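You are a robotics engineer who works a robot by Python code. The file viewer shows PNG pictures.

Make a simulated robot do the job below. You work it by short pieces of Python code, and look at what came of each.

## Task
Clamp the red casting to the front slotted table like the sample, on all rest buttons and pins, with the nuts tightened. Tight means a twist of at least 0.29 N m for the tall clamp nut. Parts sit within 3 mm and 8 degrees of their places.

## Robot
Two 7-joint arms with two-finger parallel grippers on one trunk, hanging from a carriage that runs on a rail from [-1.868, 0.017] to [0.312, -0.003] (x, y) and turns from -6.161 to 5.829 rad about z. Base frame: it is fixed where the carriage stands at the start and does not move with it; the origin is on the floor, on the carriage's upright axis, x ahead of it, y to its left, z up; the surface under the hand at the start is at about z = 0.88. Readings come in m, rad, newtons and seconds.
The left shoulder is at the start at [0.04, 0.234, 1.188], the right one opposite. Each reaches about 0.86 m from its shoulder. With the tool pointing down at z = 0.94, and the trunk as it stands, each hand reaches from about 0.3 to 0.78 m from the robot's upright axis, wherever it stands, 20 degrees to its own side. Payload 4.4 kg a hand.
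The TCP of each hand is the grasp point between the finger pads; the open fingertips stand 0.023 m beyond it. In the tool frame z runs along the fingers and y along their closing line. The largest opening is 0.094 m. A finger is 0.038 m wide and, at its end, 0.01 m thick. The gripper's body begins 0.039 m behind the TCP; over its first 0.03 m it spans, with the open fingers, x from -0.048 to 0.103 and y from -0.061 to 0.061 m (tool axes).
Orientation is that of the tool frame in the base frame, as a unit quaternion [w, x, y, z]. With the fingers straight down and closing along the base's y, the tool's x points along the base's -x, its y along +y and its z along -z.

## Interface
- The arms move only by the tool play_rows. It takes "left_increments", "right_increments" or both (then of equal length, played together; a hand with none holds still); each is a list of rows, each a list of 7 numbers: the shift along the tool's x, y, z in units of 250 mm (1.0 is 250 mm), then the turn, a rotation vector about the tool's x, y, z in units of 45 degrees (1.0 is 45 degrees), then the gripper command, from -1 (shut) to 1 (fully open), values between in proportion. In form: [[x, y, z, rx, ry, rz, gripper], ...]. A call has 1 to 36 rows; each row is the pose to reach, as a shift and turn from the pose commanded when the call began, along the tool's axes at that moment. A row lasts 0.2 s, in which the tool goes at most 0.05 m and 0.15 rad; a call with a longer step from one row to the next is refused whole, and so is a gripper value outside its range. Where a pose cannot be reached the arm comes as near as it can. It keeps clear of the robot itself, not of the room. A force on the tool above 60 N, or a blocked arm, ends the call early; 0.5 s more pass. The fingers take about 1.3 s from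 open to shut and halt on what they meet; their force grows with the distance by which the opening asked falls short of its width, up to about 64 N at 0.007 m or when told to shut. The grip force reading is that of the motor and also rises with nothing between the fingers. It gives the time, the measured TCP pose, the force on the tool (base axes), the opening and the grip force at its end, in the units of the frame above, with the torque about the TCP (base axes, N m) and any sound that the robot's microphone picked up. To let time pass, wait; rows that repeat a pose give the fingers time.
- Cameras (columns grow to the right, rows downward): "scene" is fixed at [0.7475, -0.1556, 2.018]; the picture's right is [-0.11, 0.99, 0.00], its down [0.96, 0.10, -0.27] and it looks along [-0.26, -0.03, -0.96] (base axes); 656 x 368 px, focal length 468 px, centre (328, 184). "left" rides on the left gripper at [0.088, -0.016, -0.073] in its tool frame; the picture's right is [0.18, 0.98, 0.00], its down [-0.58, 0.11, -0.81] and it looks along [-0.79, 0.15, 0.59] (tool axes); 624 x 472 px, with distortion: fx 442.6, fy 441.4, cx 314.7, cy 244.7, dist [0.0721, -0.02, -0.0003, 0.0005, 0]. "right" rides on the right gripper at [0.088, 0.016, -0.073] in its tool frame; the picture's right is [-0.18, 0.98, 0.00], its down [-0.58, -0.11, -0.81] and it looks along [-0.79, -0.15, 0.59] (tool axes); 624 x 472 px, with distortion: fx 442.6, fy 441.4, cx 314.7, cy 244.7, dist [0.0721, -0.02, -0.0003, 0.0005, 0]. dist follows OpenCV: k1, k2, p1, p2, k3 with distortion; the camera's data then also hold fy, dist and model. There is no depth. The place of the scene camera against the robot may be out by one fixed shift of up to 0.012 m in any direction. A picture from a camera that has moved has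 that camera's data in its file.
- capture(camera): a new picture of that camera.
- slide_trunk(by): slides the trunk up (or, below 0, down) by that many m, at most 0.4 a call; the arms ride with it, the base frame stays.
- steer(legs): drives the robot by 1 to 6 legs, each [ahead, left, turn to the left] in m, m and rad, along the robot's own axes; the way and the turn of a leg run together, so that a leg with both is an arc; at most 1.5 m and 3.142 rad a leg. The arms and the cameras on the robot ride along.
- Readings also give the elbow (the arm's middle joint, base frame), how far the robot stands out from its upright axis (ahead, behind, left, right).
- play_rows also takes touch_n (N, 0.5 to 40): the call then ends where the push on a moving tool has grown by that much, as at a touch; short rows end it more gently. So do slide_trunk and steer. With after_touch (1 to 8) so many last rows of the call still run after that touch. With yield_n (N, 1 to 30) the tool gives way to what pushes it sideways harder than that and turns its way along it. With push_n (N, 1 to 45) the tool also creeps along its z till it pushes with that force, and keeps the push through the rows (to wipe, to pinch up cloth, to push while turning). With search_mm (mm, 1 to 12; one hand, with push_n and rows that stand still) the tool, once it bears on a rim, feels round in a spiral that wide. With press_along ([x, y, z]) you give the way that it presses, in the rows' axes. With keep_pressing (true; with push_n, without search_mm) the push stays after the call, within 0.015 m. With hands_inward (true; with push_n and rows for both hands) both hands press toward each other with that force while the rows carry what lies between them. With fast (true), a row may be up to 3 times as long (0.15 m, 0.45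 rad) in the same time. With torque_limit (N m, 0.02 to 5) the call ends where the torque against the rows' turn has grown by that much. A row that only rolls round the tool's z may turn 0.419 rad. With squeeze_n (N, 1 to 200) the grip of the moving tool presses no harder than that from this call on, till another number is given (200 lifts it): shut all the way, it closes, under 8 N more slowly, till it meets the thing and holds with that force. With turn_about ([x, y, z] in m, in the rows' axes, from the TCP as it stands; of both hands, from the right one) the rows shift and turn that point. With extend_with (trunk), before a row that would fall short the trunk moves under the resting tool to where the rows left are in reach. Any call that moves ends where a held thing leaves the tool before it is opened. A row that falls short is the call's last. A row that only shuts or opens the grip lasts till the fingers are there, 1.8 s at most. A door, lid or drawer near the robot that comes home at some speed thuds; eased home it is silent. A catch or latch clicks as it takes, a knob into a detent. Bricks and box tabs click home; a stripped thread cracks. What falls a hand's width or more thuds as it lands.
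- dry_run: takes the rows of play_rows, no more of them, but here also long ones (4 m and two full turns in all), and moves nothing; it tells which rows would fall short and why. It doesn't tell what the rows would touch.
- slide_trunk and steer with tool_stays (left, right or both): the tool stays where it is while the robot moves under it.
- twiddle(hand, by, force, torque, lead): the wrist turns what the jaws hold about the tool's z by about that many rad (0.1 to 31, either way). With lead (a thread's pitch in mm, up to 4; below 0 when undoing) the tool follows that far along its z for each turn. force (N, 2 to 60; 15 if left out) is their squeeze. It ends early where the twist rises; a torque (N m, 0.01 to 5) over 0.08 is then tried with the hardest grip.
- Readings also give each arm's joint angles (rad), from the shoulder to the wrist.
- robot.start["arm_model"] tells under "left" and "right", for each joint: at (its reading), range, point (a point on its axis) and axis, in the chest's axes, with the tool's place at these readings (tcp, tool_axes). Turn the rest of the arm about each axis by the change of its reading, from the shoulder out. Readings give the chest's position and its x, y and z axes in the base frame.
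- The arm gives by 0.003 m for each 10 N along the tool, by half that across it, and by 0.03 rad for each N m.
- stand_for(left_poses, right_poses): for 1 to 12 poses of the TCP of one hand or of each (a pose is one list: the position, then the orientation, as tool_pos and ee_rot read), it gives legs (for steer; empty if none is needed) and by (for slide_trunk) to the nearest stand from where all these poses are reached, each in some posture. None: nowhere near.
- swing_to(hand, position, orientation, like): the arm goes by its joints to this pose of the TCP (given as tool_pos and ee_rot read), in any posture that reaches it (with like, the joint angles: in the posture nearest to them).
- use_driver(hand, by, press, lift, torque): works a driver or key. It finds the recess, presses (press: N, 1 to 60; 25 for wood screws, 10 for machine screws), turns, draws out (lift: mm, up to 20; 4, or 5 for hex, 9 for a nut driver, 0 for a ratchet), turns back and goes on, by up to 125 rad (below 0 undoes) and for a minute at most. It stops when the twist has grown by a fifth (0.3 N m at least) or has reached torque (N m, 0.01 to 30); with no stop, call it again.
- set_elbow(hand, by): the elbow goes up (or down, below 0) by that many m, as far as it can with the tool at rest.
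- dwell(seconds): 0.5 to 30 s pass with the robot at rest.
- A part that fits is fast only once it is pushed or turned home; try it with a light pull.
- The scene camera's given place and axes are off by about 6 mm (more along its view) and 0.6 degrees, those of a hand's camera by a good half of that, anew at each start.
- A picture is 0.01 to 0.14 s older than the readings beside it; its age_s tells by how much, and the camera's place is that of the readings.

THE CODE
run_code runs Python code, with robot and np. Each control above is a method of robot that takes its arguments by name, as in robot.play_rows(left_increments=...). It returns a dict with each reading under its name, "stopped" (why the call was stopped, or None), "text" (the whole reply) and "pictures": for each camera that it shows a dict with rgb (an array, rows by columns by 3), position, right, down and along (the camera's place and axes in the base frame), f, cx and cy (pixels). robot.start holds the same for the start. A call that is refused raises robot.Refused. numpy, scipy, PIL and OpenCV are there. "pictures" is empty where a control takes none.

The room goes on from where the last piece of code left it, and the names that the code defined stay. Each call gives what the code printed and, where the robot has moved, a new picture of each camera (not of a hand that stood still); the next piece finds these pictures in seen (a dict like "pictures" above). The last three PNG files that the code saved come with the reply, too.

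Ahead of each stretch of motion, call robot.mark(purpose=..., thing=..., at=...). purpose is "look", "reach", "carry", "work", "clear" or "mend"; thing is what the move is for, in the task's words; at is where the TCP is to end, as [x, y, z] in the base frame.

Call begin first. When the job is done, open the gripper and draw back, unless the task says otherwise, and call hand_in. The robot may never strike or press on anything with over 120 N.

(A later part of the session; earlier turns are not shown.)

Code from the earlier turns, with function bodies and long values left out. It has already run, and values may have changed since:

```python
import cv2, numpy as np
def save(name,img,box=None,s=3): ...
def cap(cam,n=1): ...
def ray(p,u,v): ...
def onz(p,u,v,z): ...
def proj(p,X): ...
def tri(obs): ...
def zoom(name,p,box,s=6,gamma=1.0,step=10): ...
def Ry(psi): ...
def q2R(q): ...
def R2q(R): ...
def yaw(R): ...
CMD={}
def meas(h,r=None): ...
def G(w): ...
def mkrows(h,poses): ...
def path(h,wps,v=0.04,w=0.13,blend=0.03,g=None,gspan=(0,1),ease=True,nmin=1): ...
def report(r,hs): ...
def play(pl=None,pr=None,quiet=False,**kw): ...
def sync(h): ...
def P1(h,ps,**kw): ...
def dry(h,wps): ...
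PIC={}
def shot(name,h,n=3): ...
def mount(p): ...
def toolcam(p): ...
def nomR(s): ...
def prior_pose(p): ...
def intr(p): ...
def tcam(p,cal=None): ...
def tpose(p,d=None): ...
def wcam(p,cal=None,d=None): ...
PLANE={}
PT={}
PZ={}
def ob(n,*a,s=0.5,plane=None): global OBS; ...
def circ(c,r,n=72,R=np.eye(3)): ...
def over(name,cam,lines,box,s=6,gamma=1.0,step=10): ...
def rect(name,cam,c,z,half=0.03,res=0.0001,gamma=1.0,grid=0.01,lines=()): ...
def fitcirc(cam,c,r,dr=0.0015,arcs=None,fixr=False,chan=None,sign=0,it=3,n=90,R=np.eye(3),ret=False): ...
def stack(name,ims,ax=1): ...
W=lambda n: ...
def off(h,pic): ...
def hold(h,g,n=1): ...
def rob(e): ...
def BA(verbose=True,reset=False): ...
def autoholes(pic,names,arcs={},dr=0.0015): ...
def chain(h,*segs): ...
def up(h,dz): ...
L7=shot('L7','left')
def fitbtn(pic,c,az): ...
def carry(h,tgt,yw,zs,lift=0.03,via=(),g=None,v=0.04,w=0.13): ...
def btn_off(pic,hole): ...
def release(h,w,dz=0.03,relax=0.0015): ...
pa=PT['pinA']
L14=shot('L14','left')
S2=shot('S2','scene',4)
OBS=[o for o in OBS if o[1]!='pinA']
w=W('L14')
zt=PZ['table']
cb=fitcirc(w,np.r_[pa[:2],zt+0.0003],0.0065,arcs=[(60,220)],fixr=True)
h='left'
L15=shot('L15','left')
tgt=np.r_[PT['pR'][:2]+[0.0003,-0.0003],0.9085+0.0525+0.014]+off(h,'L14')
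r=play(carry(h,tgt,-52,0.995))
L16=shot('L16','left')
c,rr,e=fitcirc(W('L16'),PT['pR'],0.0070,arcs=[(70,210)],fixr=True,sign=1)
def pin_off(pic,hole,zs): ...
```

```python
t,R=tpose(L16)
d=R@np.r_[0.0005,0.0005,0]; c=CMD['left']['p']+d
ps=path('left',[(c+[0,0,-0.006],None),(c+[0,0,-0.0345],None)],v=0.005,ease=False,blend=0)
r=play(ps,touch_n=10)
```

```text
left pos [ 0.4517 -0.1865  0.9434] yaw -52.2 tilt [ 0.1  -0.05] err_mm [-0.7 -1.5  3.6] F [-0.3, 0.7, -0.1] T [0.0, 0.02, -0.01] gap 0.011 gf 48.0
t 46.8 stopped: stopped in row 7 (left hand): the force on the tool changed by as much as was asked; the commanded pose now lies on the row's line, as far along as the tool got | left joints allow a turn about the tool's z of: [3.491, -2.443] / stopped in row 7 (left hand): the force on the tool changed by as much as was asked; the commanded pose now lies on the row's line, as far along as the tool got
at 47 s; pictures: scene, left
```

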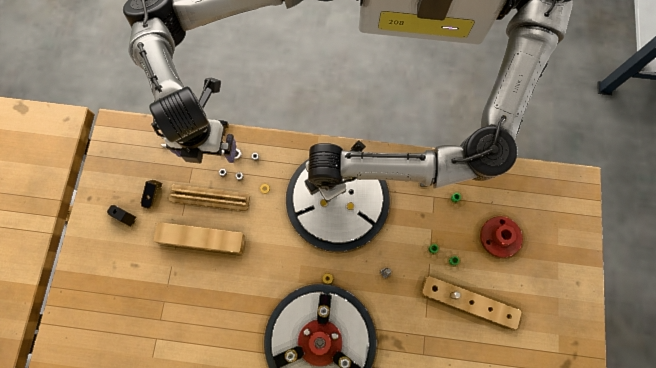

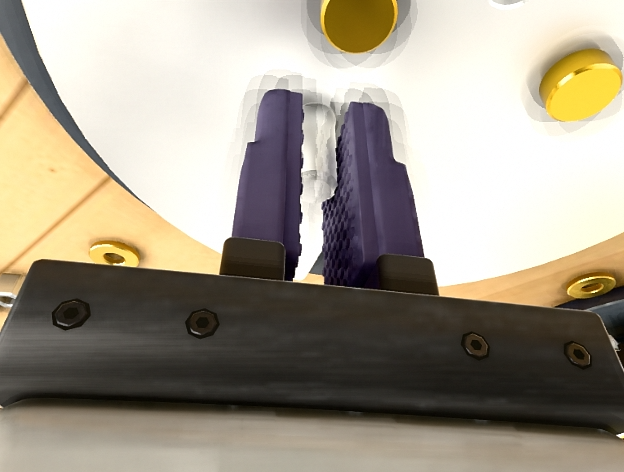

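```python
h='left'
robot.mark(purpose='clear',thing='first pin',at=[0.451,-0.185,0.975])
release(h,0.026,relax=0.0)
robot.mark(purpose='reach',thing='second pin',at=[0.6724,0.1404,0.941])
r=play(path(h,[((0.47,-0.15,1.005),-52),((0.66,0.125,1.005),-52),((0.6724,0.1404,0.978),-52)],g=G(0.028),blend=0.04))
L17=shot('L17','left')
autoholes('L17',['rh']); BA(False)
for z in(0.932,0.933,0.934): print(z,fitcirc(W('L17'),np.r_[PT['pinB'][:2],z],0.0065,arcs=[(40,240)],sign=-1))
over('a.png',W('L17'),[circ([0.6724,0.1404,0.933],0.0065),circ([0.6724,0.1404,0.8967],0.007)],(200,0,420,200),5)
```

```text
left pos [0.671  0.1417 0.9785] yaw -52.0 tilt [ 0.1  -0.05] err_mm [-1.4  1.3  0.5] F [-0.5, 0.5, -0.3] T [0.01, 0.0, -0.02] gap 0.0272 gf 0.1
t 51.3 stopped: None | left joints allow a turn about the tool's z of: [2.793, -3.142]
L17 rh [-0.62 -0.42] r 7.05 e 0.07 [213.6361  93.8087]
0.932 (array([0.6729, 0.1401, 0.932 ]), np.float64(0.006629117395552248), np.float64(4.647653605046546e-05))
0.933 (array([0.6724, 0.1406, 0.933 ]), np.float64(0.006575941666483695), np.float64(4.6169054569475225e-05))
0.934 (array([0.6718, 0.1411, 0.934 ]), np.float64(0.006522779781833635), np.float64(4.593135568639779e-05))
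at 51 s; pictures: scene, left, a.png
```

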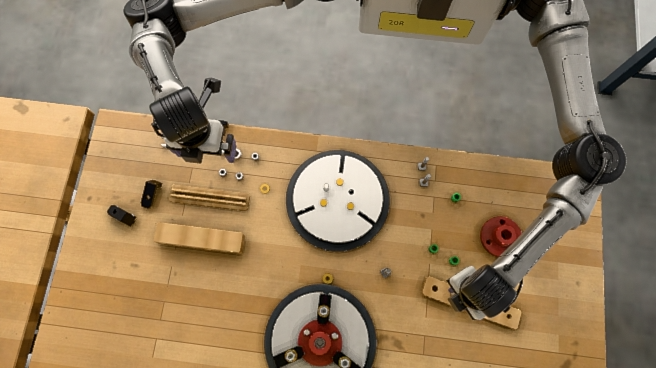

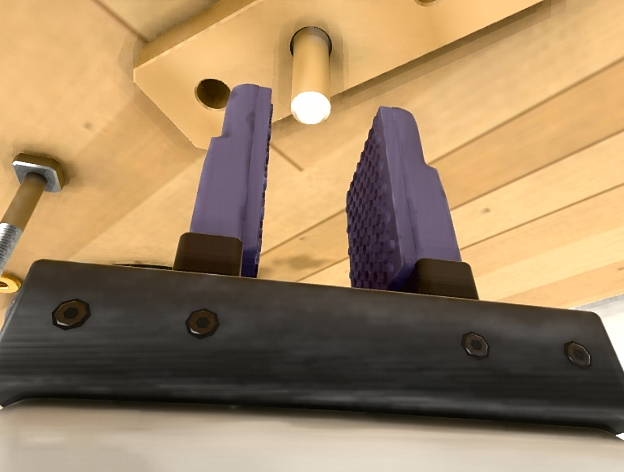

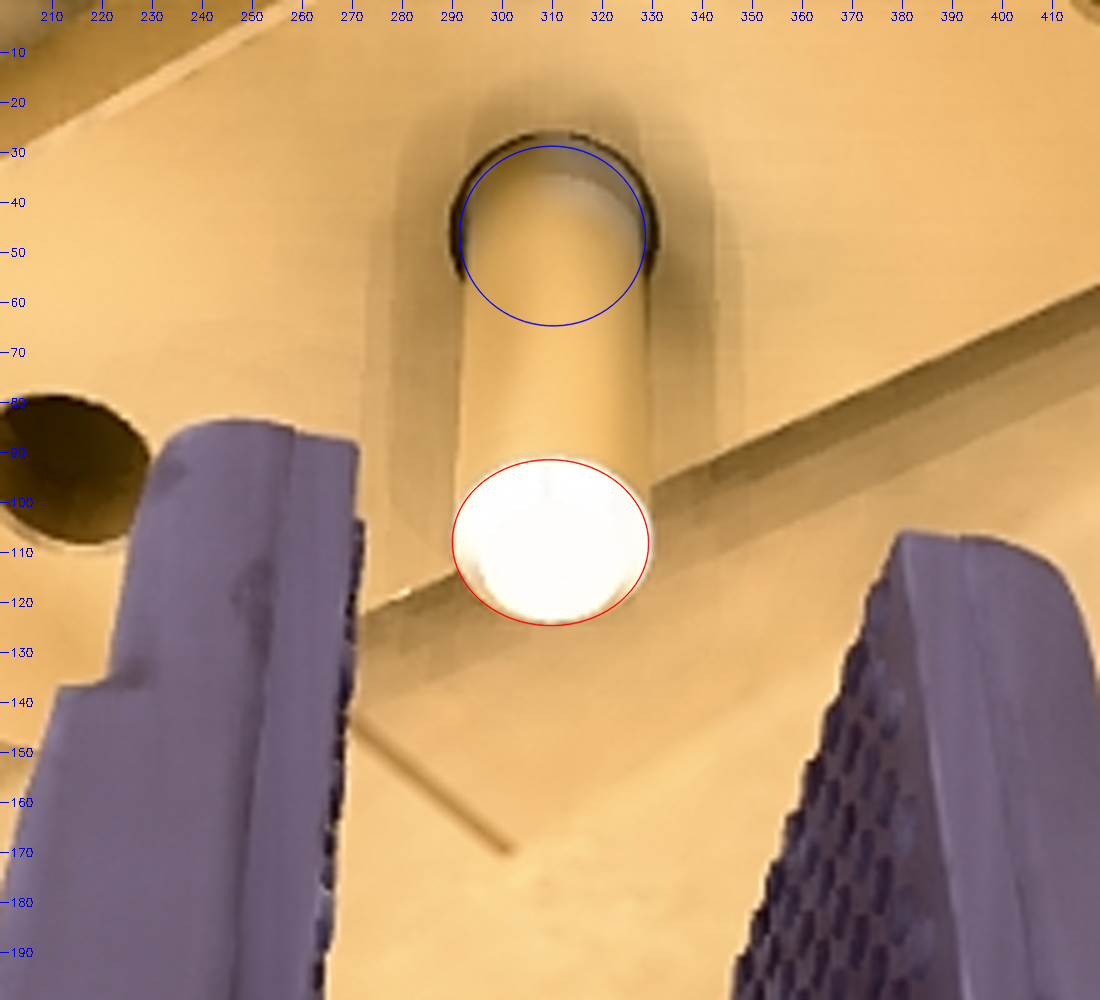

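```python
h='left'
tgt=np.array([0.6724,0.1405,0.9412])+off(h,'L17')
r=play(chain(h,lambda:path(h,[(tgt,None)],v=0.018,g=G(0.022)),lambda:hold(h,-1)),squeeze_n=50)
L18=shot('L18','left')
assert 0.010<r['left_finger_gap']<0.0135
robot.mark(purpose='carry',thing='second pin',at=[0.452,-0.123,0.943])
tgt=np.r_[PT['pL'][:2]+[0.0002,-0.0002],0.9085+0.0525+0.014]+off(h,'L17')
r=play(carry(h,tgt,-52,1.005))
L19=shot('L19','left')
print({k:proj(W('L19'),PT[k]) for k in('hA','hB','hC','pL','pR')})
zoom('a.png',L19,(0,0,624,280),2.5,step=20)
stack('b.png',[zoom(None,L19,(270,30,360,210),6,1.5),zoom(None,L16,(270,30,360,210),6,1.5)])
```

```text
left pos [0.672  0.1393 0.9408] yaw -52.0 tilt [ 0.1  -0.05] err_mm [-1.2  1.1  0.3] F [0.1, 0.6, -0.2] T [-0.01, 0.0, 0.02] gap 0.0112 gf 47.0
t 53.1 stopped: None | left joints allow a turn about the tool's z of: [2.793, -3.142]
left pos [ 0.454  -0.125   0.9738] yaw -51.8 tilt [-0.21  0.1 ] err_mm [ 1.   0.2 -0.5] F [0.5, 0.0, -0.2] T [0.02, -0.02, 0.02] gap 0.0112 gf 46.7
t 56.2 stopped: None | left joints allow a turn about the tool's z of: [3.491, -2.443]
{'hA': array([211.5004,  74.3036]), 'hB': array([377.8547, 124.2989]), 'hC': array([262.7293, 197.7134]), 'pL': array([313.7527,  61.3372]), 'pR': array([202.3299, 150.621 ])}
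at 56 s; pictures: scene, left, a.png, b.png
```

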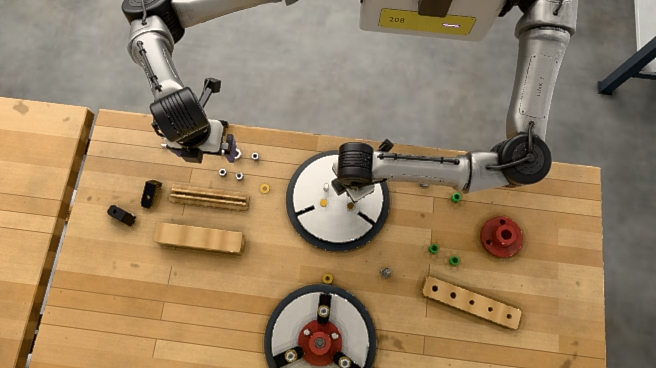

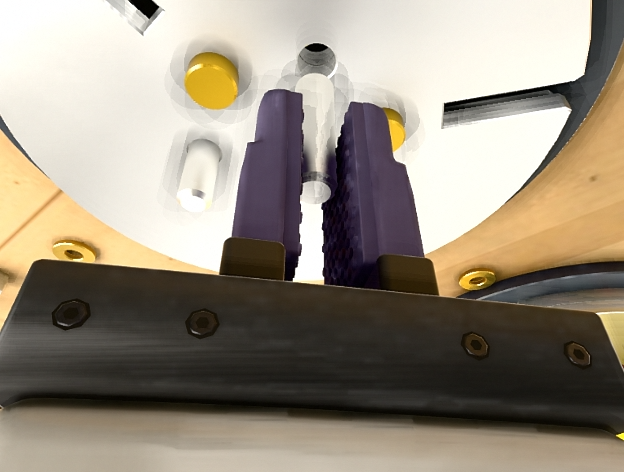

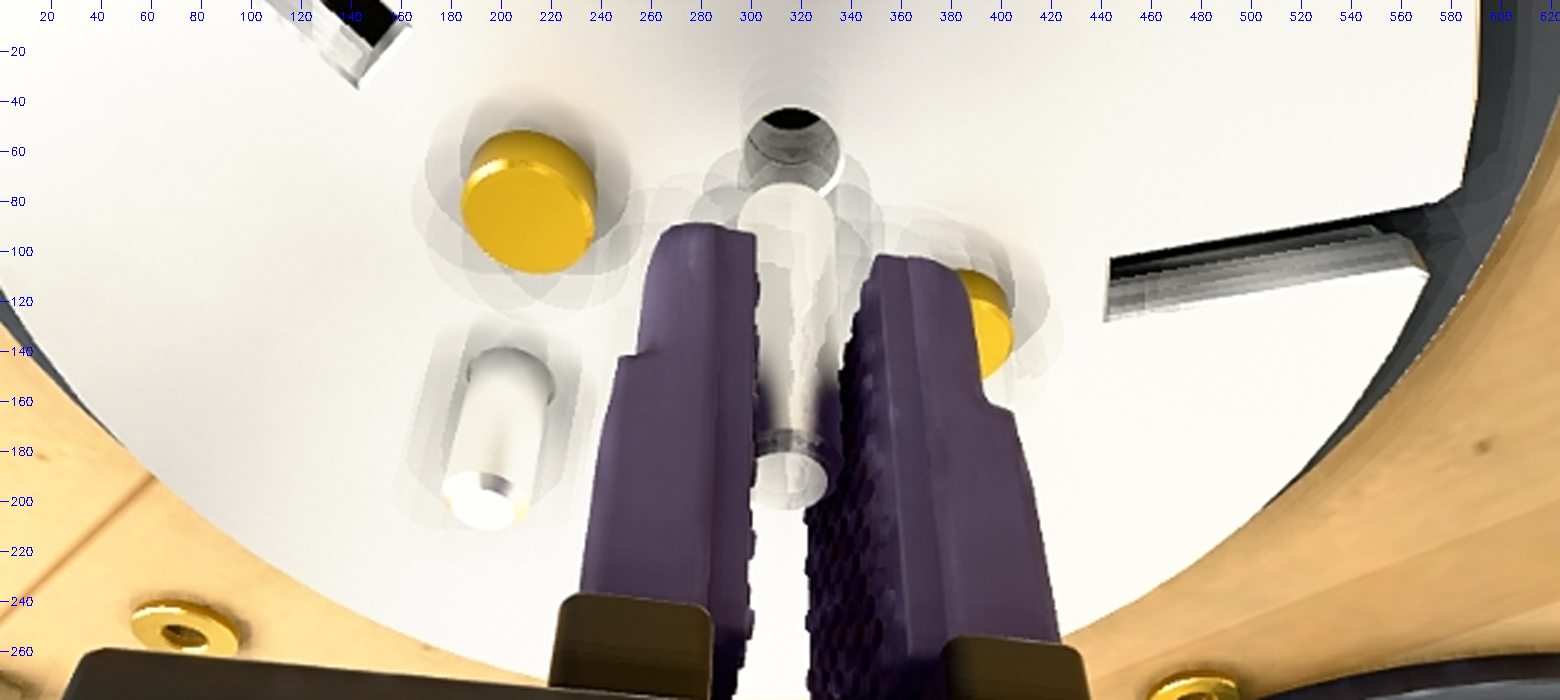

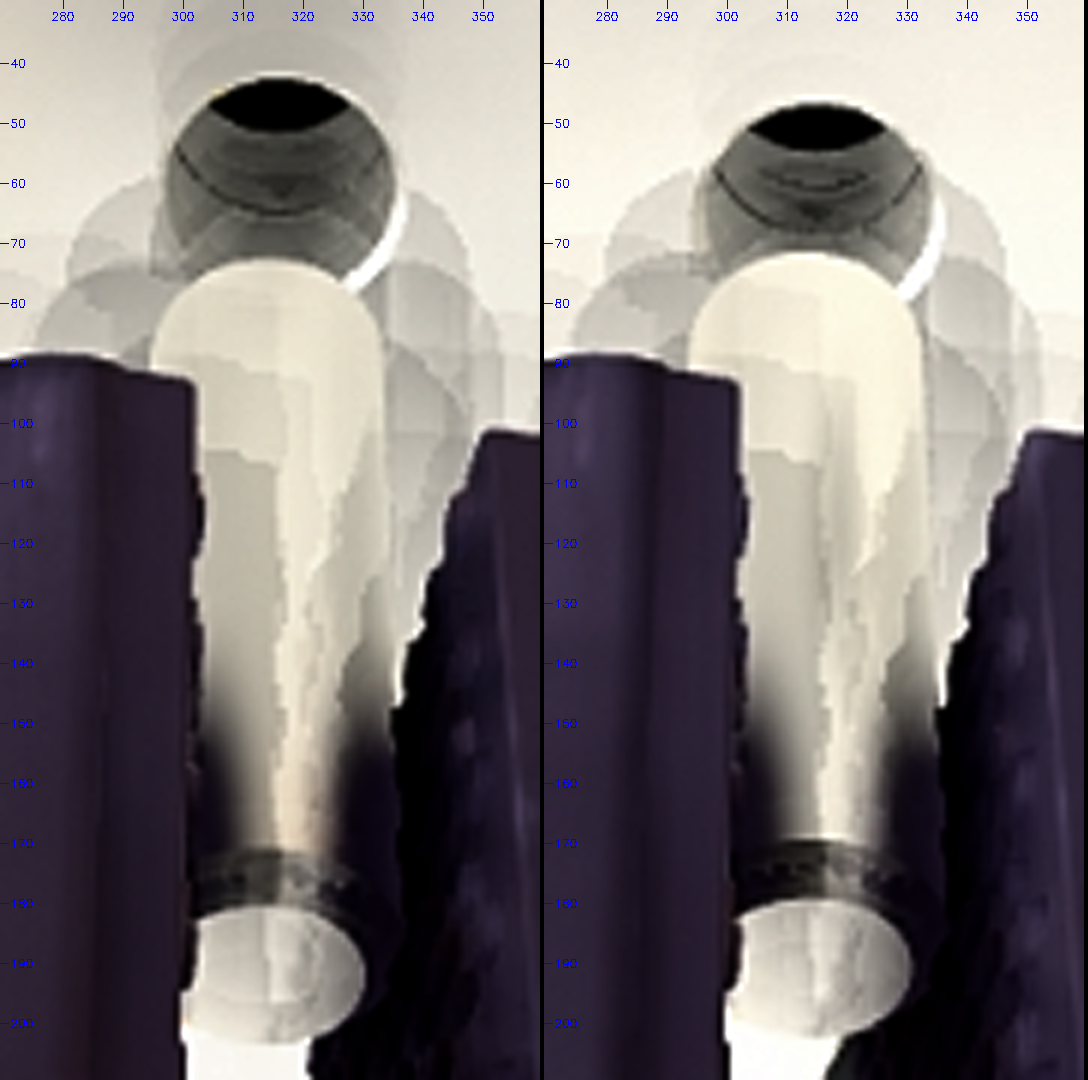

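```python
ob('pR',('L16',315.0,65.1))
ob('pL',('L19',316.2,61.2)); ob('sB1',('L19',443.5,102.3)); ob('sp3',('L19',592.5,177.5),s=0.8); ob('w1',('L19',74,251),s=1)
ob('sA1',('L19',143,35.5),('L13',246.5,59.3),plane='plate',s=0.8); ob('sA2',('L19',164.5,9.5),('L13',274.5,32),plane='plate',s=0.8)
ob('sB2',('L19',440.7,128.5),('L13',548.5,150),('L5',384.7,95.5),('L4',274,74.5),plane='plate',s=0.8)
BA()
hl=pin_off('L19','pL',(0.052,0.053))
t,R=tpose(L19)
b=fitcirc(tcam(L19),[0,0,0.0527],0.0065,arcs=[(-75,75)],fixr=True)[0]
d=R@np.r_[(hl-b)[:2],0]; print(hl-b,d)
if np.linalg.norm(d)<0.0035:
    c=CMD['left']['p']+d
    ps=path('left',[(c+[0,0,-0.005],None),(c+[0,0,-(hl[2]-0.0527+0.0215)],None)],v=0.005,ease=False,blend=0)
    r=play(ps,touch_n=10)
```

```text
left [ 1.  -0.1 -4.8 -0.7 -1.7  0.4] sd [0.4 0.3 0.5 1.7 1.9 1.7]
right [-0. -0.  0. -0.  0. -0.] sd [3. 3. 3. 5. 5. 5.]
scene [-1.3  6.2  6.6  3.8 -0.3  6.1] sd [6.3 6.2 2.8 5.3 5.5 2.8]
pad [ 0.0008 -0.023 ] {'plate': (0.9085, 0.0005), 'table': (0.8807, 0.0007)}
L0 rms 0.28 d [-0.1  0.1 -0.3  0.   0.3 -0.1] []
L1 rms 0.20 d [ 0.5 -0.1  0.6  0.3 -0.1 -0.6] []
L2 rms 0.28 d [-0.4 -0.1 -0.4  0.3  0.2  0.1] []
S1 rms 0.36 d [0. 0. 0. 0. 0. 0.] [('pinB', [1.3, -0.4])]
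L4 rms 0.17 d [ 0.4 -0.1 -0.1  0.1 -0.1 -0.5] []
L3 rms 0.06 d [ 0.5  0.2 -0.   0.  -0.   0.1] []
L5 rms 0.70 d [ 0.4 -0.2  0.3  1.1 -0.5 -0.3] [('w1', [0.0, -3.0])]
L6 rms 0.12 d [ 0.  -0.3 -0.4 -0.5  0.5  0.1] []
L7 rms 0.28 d [-0.3  0.1 -0.  -0.5  0.2  0.6] []
L9 rms 0.15 d [ 0.2  0.4  0.3  0.1 -0.  -0.1] []
L10 rms 0.77 d [-1.1  0.1  0.3 -0.5 -0.2  0. ] [('w1', [0.1, 1.7])]
L13 rms 0.20 d [ 0.4  0.6  0.5 -0.   0.1  0.4] []
L14 rms 0.32 d [-0.5 -0.8 -0.2 -0.3  0.2 -0.4] []
L16 rms 0.39 d [ 0.   0.2 -0.5  0.1  0.3  0.3] []
L17 rms 0.05 d [ 0.5  0.3 -0.   0.1 -0.1  0.1] []
L19 rms 0.46 d [-0.5 -0.5  0.1 -0.4 -0.3  0.2] [('w1', [0.1, 1.2])]
finger res [[-0.4, 0.5], [0.1, -0.3], [-0.4, 1.7], [1.5, -2.6], [0.6, -0.3], [-0.1, -0.4], [-1.3, 4.3], [-0.1, -0.1], [0.2, -0.3]]
0.052 top [ 0.0001 -0.0022  0.0078] tip [0.0005 0.0001 0.052 ] 0.18 0.02
0.053 top [-0.0009 -0.0019  0.0088] tip [-0.0001  0.0002  0.053 ] 0.16 0.02
hole [0.0026 0.0004 0.0656]
[0.0025 0.0002 0.0129] [-0.0014  0.0021  0.    ]
left pos [ 0.4526 -0.124   0.9428] yaw -51.8 tilt [-0.05 -0.1 ] err_mm [ 1.  -0.9  3. ] F [0.2, -1.3, 7.5] T [-0.06, -0.01, 0.02] gap 0.0112 gf 47.0
t 58.0 stopped: None | left joints allow a turn about the tool's z of: [3.491, -2.618]
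at 58 s; pictures: scene, left
```

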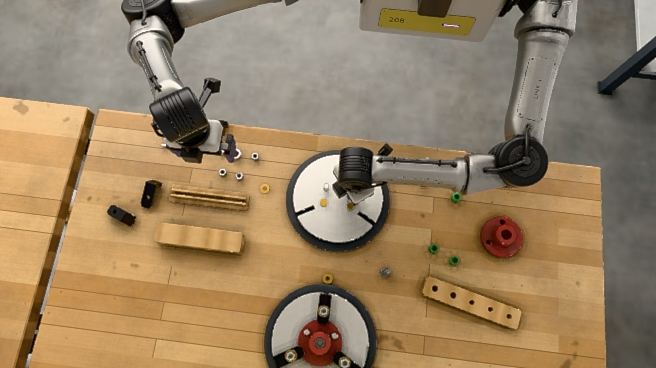

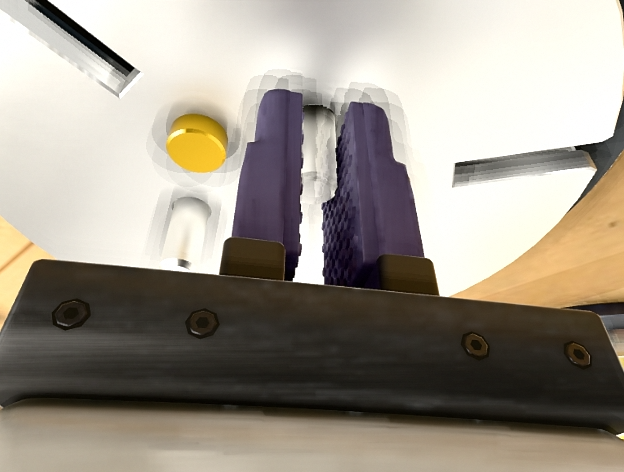

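```python
L20=shot('L20','left')
ob('sA1',('L20',118.5,97),s=1);ob('sA2',('L20',141.5,72),s=1);ob('sB1',('L20',455.3,163.5),s=1);ob('sB2',('L20',452.3,187.5),s=1)
BA(False)
for k in PT:
    if PLANE.get(k)=='plate': print(k,PT[k])
C=(PT['hA']+PT['hB']+PT['hC'])/3; print('C',C)
for k in PT:
    if PLANE.get(k)=='plate': d=PT[k]-C; print(k,'r %.1f a %.2f'%(np.hypot(*d[:2])*1000,np.degrees(np.arctan2(d[1],d[0]))))
print('rim',fitcirc(W('L13'),C,0.107,dr=0.003,arcs=[(-165,-105),(-20,25)],n=400),fitcirc(W('L19'),C,0.107,dr=0.003,arcs=[(-125,-85),(10,50),(68,80)],n=400))
rect('a.png',W('L5'),(0.515,-0.075),PZ['plate'],0.04,0.00008,0.7)
w=W('L14')
over('b.png',w,[circ(C,0.1065,200),circ(C-[0,0,.009],0.1065,200),circ(C-[0,0,.018],0.1065,200),circ(C-[0,0,.018],0.122,200),circ(C-[0,0,.028],0.122,200)],(0,60,220,280),5,0.7,step=20)
stack('c.png',[rect(None,W('L4'),(0.635,-0.02),0.8867,0.02,0.0001),rect(None,W('L0'),(0.635,-0.02),0.8867,0.02,0.0001),rect(None,W('L17'),(0.635,-0.02),0.8867,0.02,0.0001),rect(None,W('L14'),(0.635,-0.02),0.8867,0.02,0.0001)])
```

```text
hA [ 0.4319 -0.1534  0.9085]
hB [ 0.489  -0.1211  0.9085]
hC [ 0.4884 -0.187   0.9085]
pL [ 0.4521 -0.1226  0.9085]
pR [ 0.4515 -0.1848  0.9085]
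sB1 [ 0.4964 -0.0975  0.9085]
sC1 [ 0.4958 -0.2114  0.9085]
sC2 [ 0.5053 -0.206   0.9085]
sA1 [ 0.4082 -0.1596  0.9085]
sA2 [ 0.408  -0.1472  0.9085]
sB2 [ 0.5066 -0.104   0.9085]
C [ 0.4698 -0.1538  0.9085]
hA r 37.9 a 179.31
hB r 37.9 a 59.57
hC r 38.0 a -60.67
pL r 35.9 a 119.56
pR r 35.9 a -120.50
sB1 r 62.3 a 64.67
sC1 r 63.2 a -65.66
sC2 r 63.1 a -55.77
sA1 r 61.9 a -174.63
sA2 r 62.1 a 173.85
sB2 r 62.0 a 53.56
rim (array([ 0.4702, -0.1541,  0.9085]), np.float64(0.10966167623861302), np.float64(8.662926540402988e-05)) (array([ 0.4702, -0.1545,  0.9085]), np.float64(0.10978456596494025), np.float64(0.0001417080558137468))
at 58 s; pictures: a.png, b.png, c.png
```

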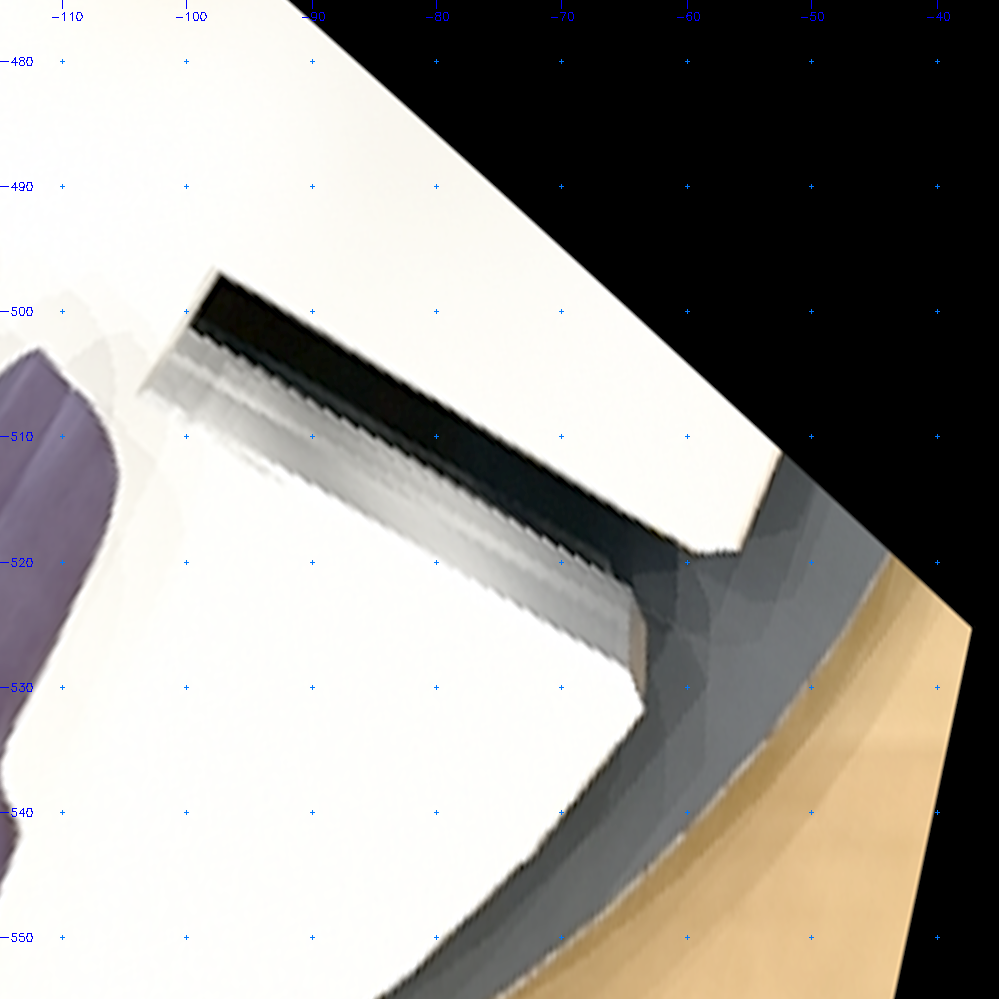

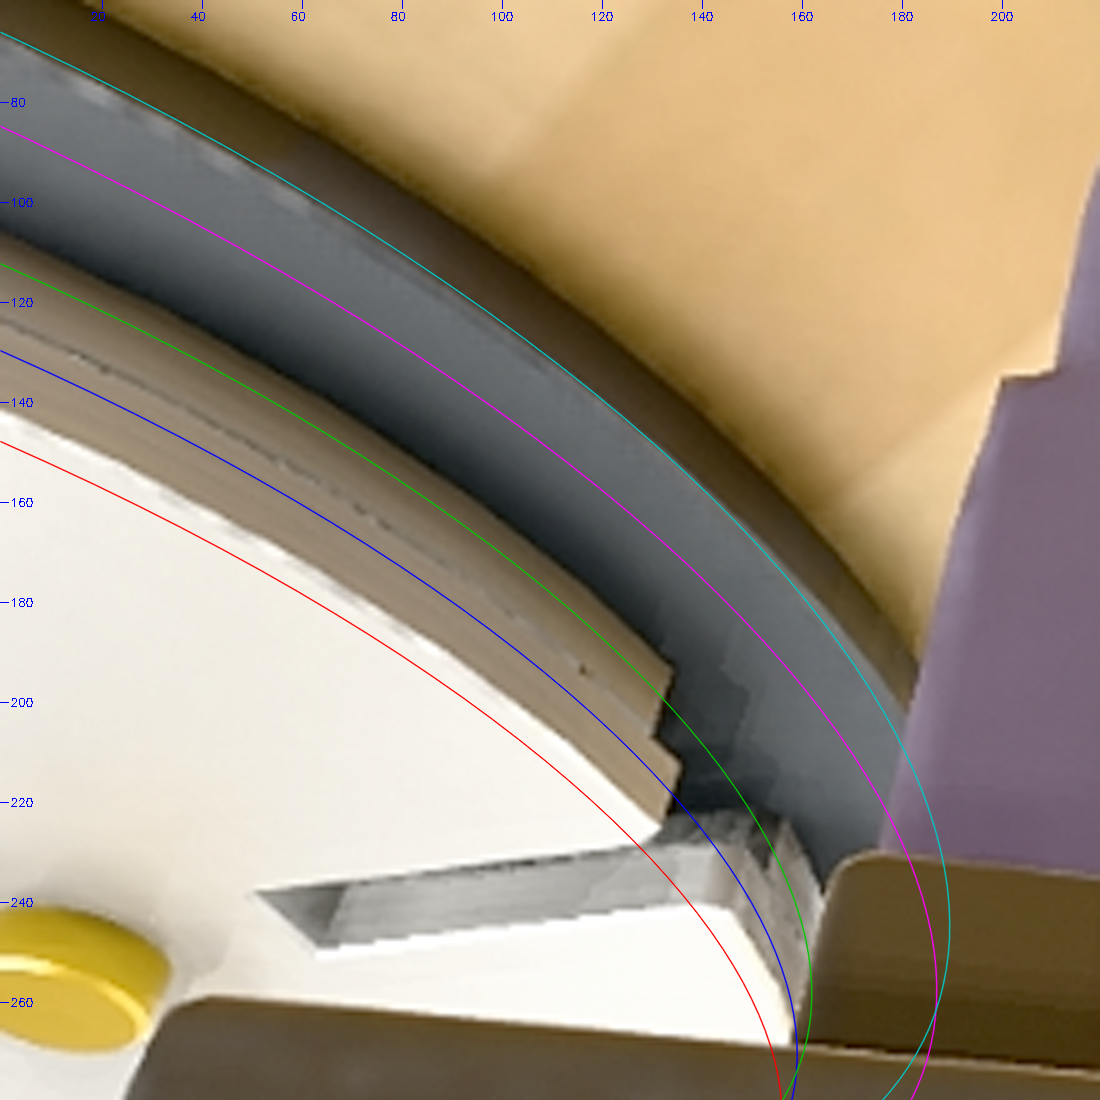

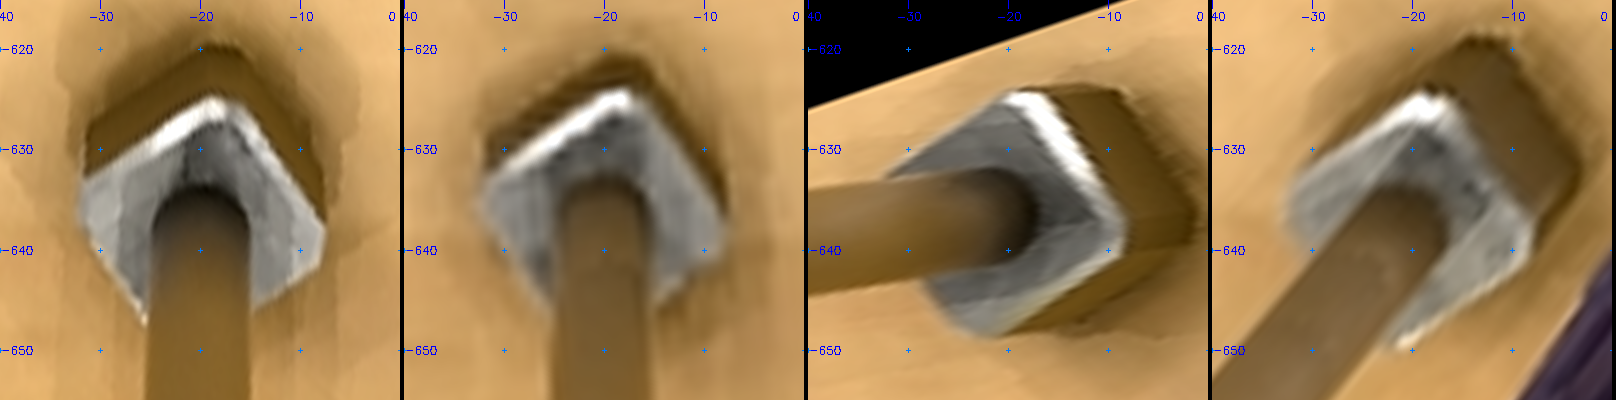

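```python
C=np.array([0.4700,-0.1540,0.9085]); SA={'A':179.45,'B':59.45,'C':-60.55}
def slot(k,r,z=0.0):
    a=np.radians(SA[k]); return np.array([C[0]+r*np.cos(a),C[1]+r*np.sin(a),z])
w=W('S1'); w0=W('L0')
print('nut top',tri([(w,344.3,362.8),(w0,178.8,257.5)]),'pin top',tri([(w,334,335.5),(w0,156,215)]))
for z in(0.965,0.975):
    N=np.array([onz(w,*uv,z) for uv in((323,310.5),(290.3,355.8),(344.3,362.8))]); cc=N.mean(0); print(z,cc,np.linalg.norm(N-cc,axis=1),np.degrees(np.arctan2(*(N-cc)[:,1::-1].T)))
print('bolts',[onz(w,*uv,0.8875) for uv in((385.5,273),(423.7,182),(421.8,166))],PT['bolt1top'])
print('head',fitcirc(W('L4'),[0.637,-0.02,0.8875],0.005,arcs=[(110,250)],fixr=True))
stack('a.png',[rect(None,wcam(S2),(0.385,0.053),0.8875,0.04,0.0001)])
dry('left',[(slot('C',0.122,0.955),-60.5),(slot('C',0.068,0.955),-60.5),((0.403,0.056,0.945),-90),(slot('B',0.122,0.955),-120.5),(slot('B',0.068,0.955),-120.5),((0.36,0.05,0.945),0),(slot('A',0.122,0.955),0),(slot('A',0.068,0.955),0)])
```

```text
nut top (array([ 0.8434, -0.0992,  0.9609]), [array([-0.,  0.]), array([0., 0.])]) pin top (array([ 0.7919, -0.1264,  0.9378]), [array([0.1, 0.1]), array([-0.2, -0.1])])
0.965 [ 0.809  -0.1572  0.965 ] [0.0673 0.0669 0.0671] [179.7933 -60.1816  59.5097]
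0.975 [ 0.8084 -0.1571  0.975 ] [0.0667 0.0663 0.0664] [179.7933 -60.1816  59.5097]
bolts [array([ 0.6381, -0.019 ,  0.8875]), array([0.4013, 0.0582, 0.8875]), array([0.3595, 0.0509, 0.8875])] [ 0.6351 -0.0195  0.9485]
head (array([ 0.6375, -0.0199,  0.8875]), 0.005, np.float64(6.0546370298258066e-05))
left hand would fall short: row 1 (row 1: joint 2 at its end (1 is at the shoulder); short by 0.029 m and 0.035 rad; another posture of the arm reaches the last pose; with extend_with the robot looks for a place from which the rows are in reach)
at 58 s; pictures: scene, a.png
```

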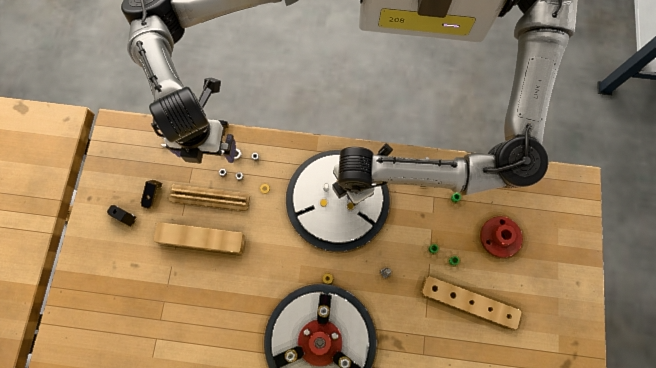

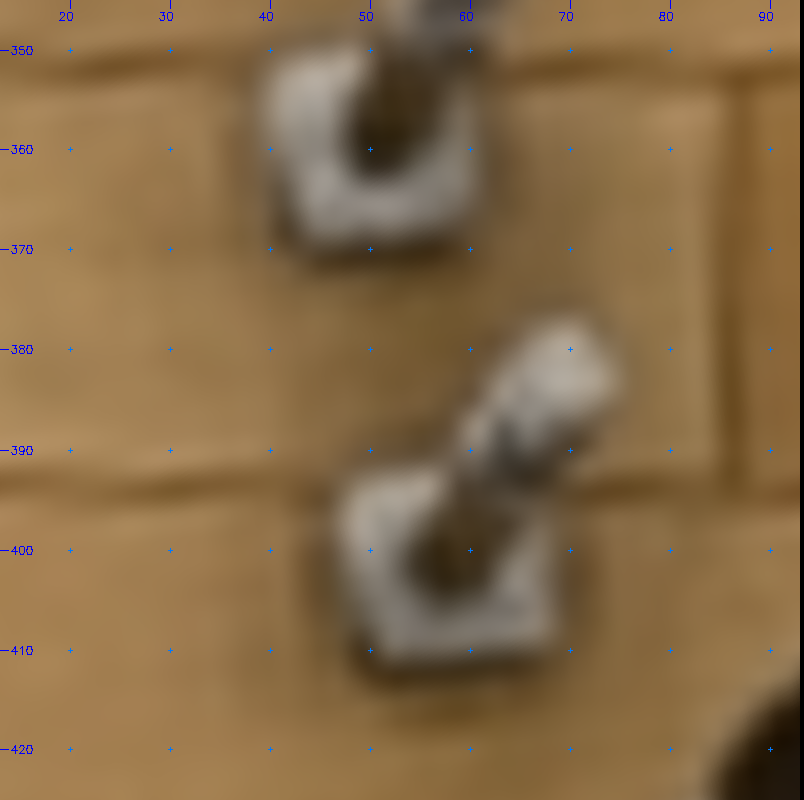

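```python
h='left'
robot.mark(purpose='clear',thing='second pin',at=[0.452,-0.123,0.975])
release(h,0.026,relax=0.002)
robot.mark(purpose='reach',thing='first T-bolt',at=[0.401,0.058,0.941])
r=play(path(h,[((0.445,-0.10,1.0),-55),((0.404,0.05,1.0),-82),((0.401,0.063,0.982),-84)],g=G(0.030),blend=0.04))
L21=shot('L21','left')
zoom('a.png',L21,(0,0,624,280),2.5,step=20)
rect('b.png',W('L21'),(0.382,0.054),0.8875,0.04,0.00008)
```

```text
left pos [0.399  0.0637 0.983 ] yaw -84.0 tilt [0.07 0.25] err_mm [-2.   0.7  1. ] F [0.4, 0.1, -0.3] T [-0.06, -0.02, 0.0] gap 0.0303 gf 0.0
t 61.1 stopped: None | left joints allow a turn about the tool's z of: [3.142, -2.967]
at 61 s; pictures: scene, left, a.png, b.png
```

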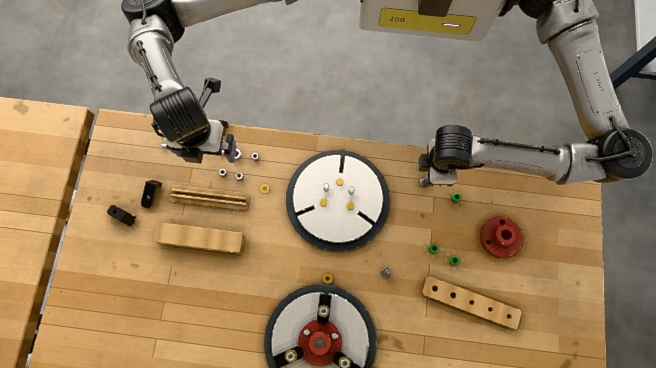

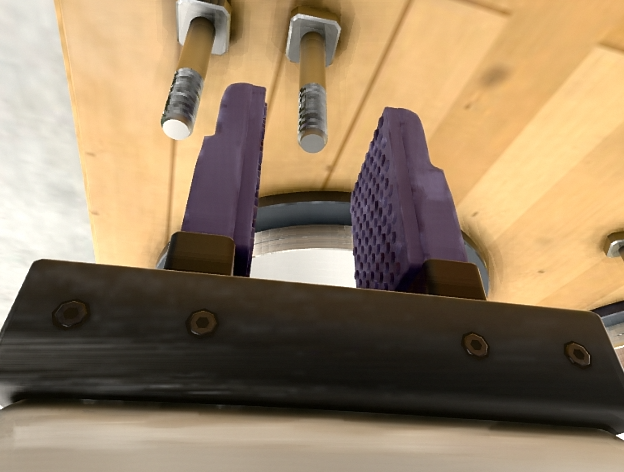

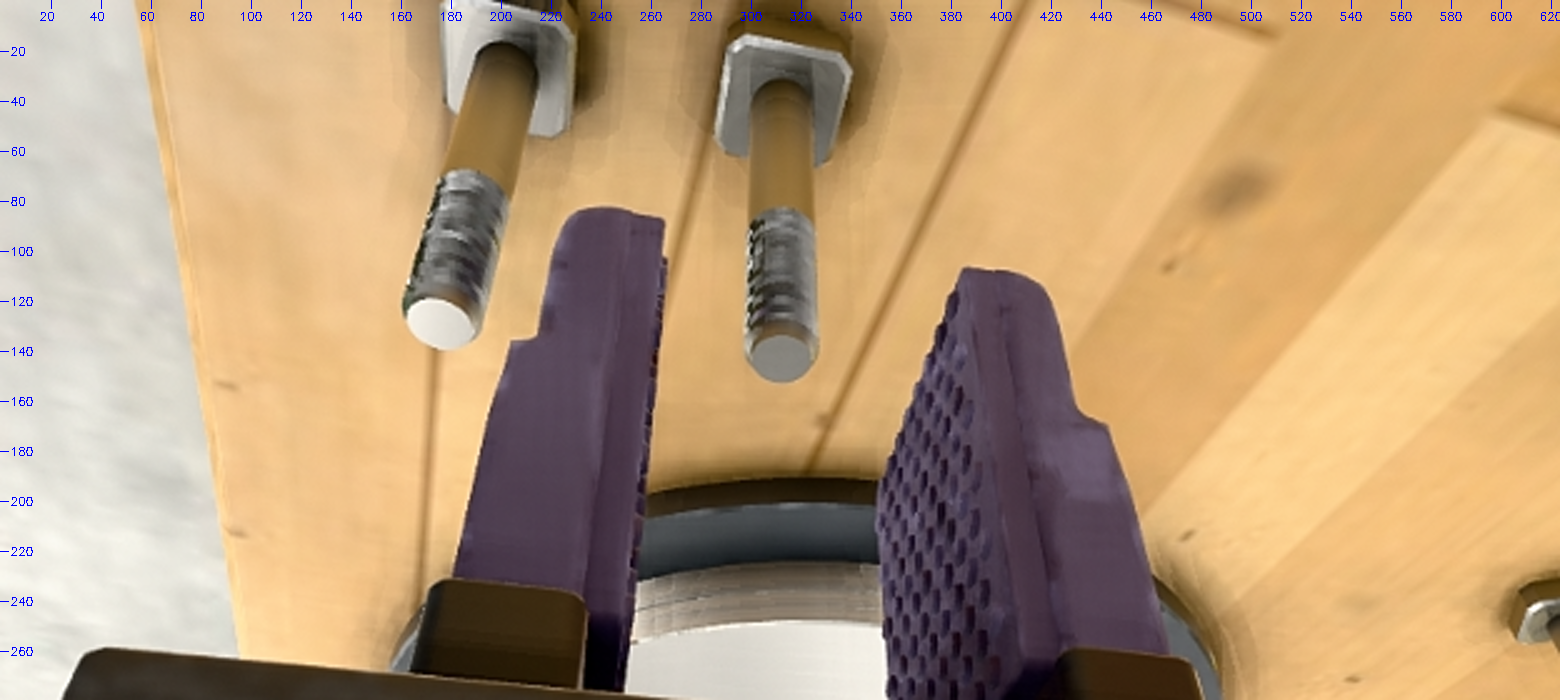

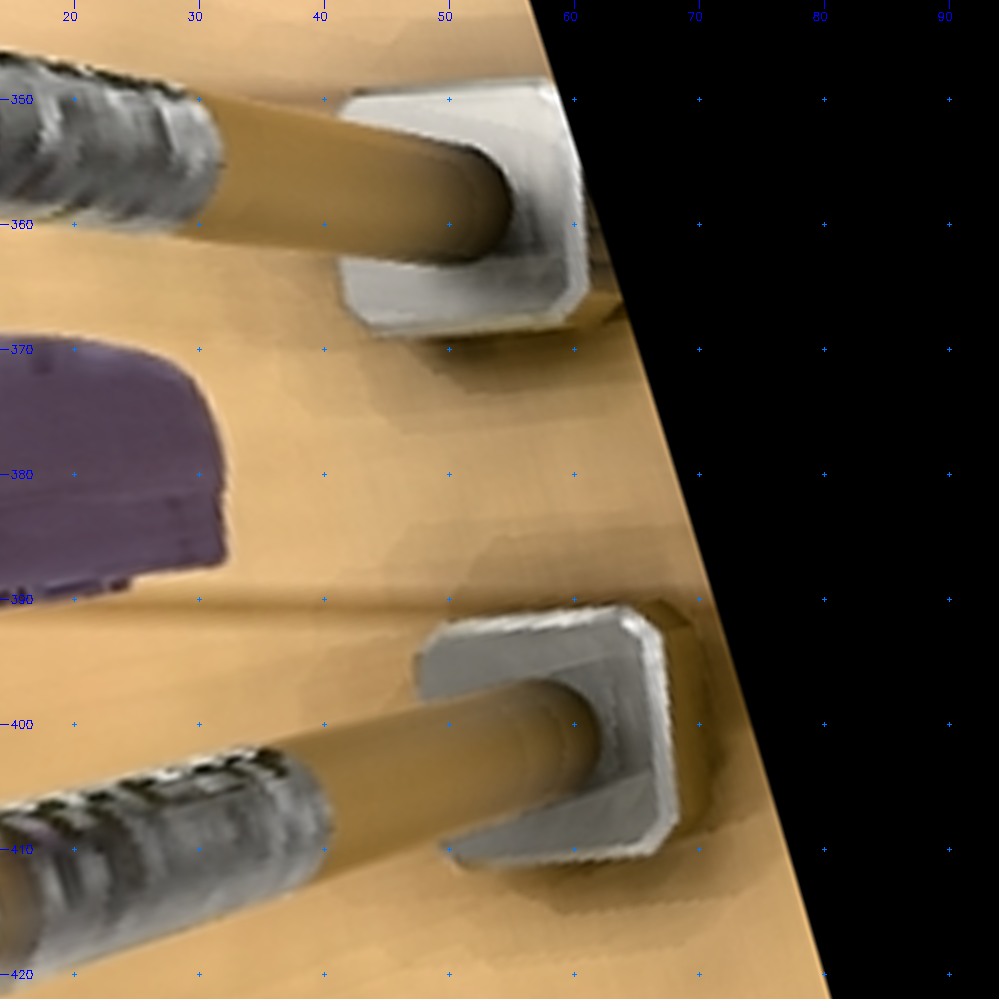

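```python
h='left'; w=W('L21')
def zat(cam,uv,xy):
    o,d=ray(cam,*uv); s=((np.array(xy)[:2]-o[:2])@d[:2])/(d[:2]@d[:2]); return o+s*d
print(zat(w,(312.3,142.7),(0.4012,0.0576)),zat(w,(176.3,129.3),(0.3586,0.0506)))
tgt=np.array([0.4012,0.0576,0.9405])+off(h,'L21')
r=play(chain(h,lambda:path(h,[(tgt+[0,0,0.025],-84.8),(tgt,-84.8)],v=0.018,g=G(0.020),blend=0.01),lambda:hold(h,-1)),squeeze_n=55)
L22=shot('L22','left')
zoom('a.png',L22,(250,20,380,260),5,1.0)
```

```text
[0.4013 0.0576 0.9477] [0.3588 0.0506 0.9479]
left pos [0.402  0.0571 0.9415] yaw -84.7 tilt [-0.1  0.4] err_mm [-0.6  1.   1.7] F [0.5, 0.0, 0.2] T [0.02, -0.01, 0.01] gap 0.0089 gf 52.0
t 63.4 stopped: None | left joints allow a turn about the tool's z of: [3.142, -2.967]
at 63 s; pictures: scene, left, a.png
```

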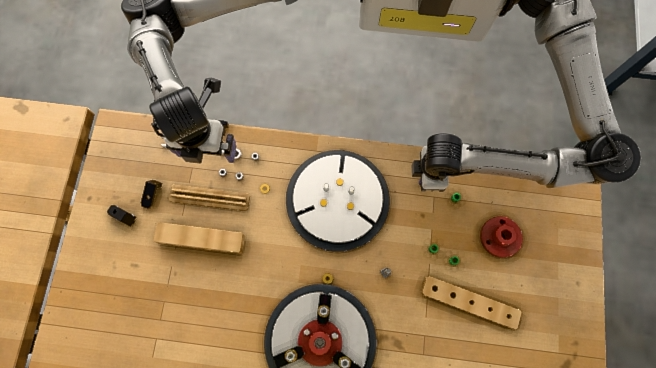

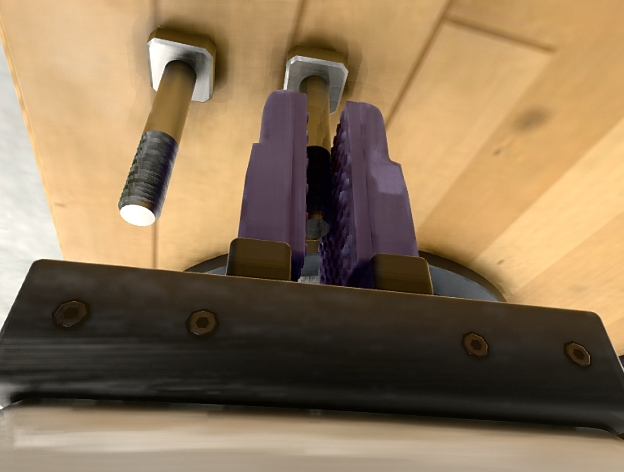

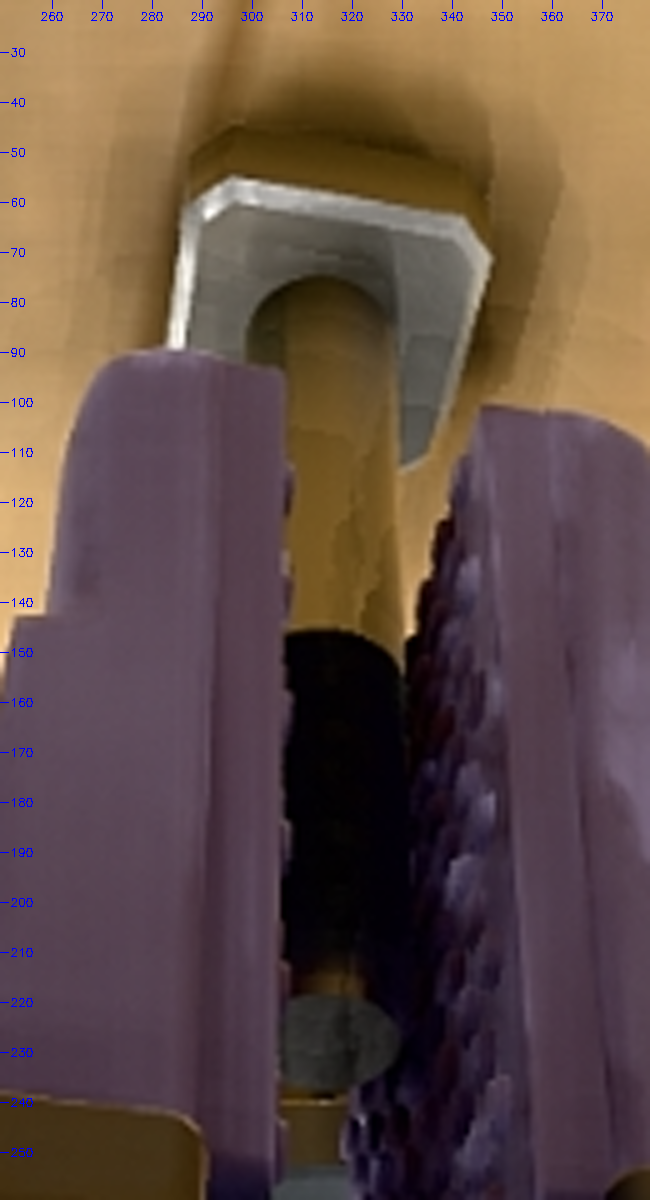

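```python
h='left'
robot.mark(purpose='carry',thing='first T-bolt',at=list(slot('B',0.0675,0.952)))
tgt=slot('B',0.128,0.957)+off(h,'L22')
r=play(carry(h,tgt,-120.55,0.975,lift=0.015))
L23=shot('L23','left')
def slotlines(k):
    a=np.radians(SA[k]); u=np.array([np.cos(a),np.sin(a),0]); n=np.array([-u[1],u[0],0]); z=np.array([0,0,1.])
    Q=lambda r,s,dz: C+r*u+s*n+dz*z
    return [np.array([Q(.1095,.0085,0),Q(.106,.0055,0),Q(.0625,.0055,0),Q(.0625,-.0055,0),Q(.106,-.0055,0),Q(.1095,-.0085,0)]),np.array([Q(.109,.012,-.018),Q(.109,.012,-.009),Q(.109,-.012,-.009),Q(.109,-.012,-.018)])]
over('a.png',W('L23'),slotlines('B')+[circ(C,0.11,200),circ(C-[0,0,.018],0.11,200)],(180,20,460,270),5,0.8,step=20)
```

```text
left pos [ 0.5351 -0.0426  0.9554] yaw -120.4 tilt [-0.11  0.2 ] err_mm [-1.   2.  -0.2] F [-0.3, -0.3, -0.3] T [0.01, -0.07, -0.03] gap 0.0089 gf 51.9
t 65.5 stopped: None | left joints allow a turn about the tool's z of: [2.094, -3.84]
at 65 s; pictures: scene, left, a.png
```

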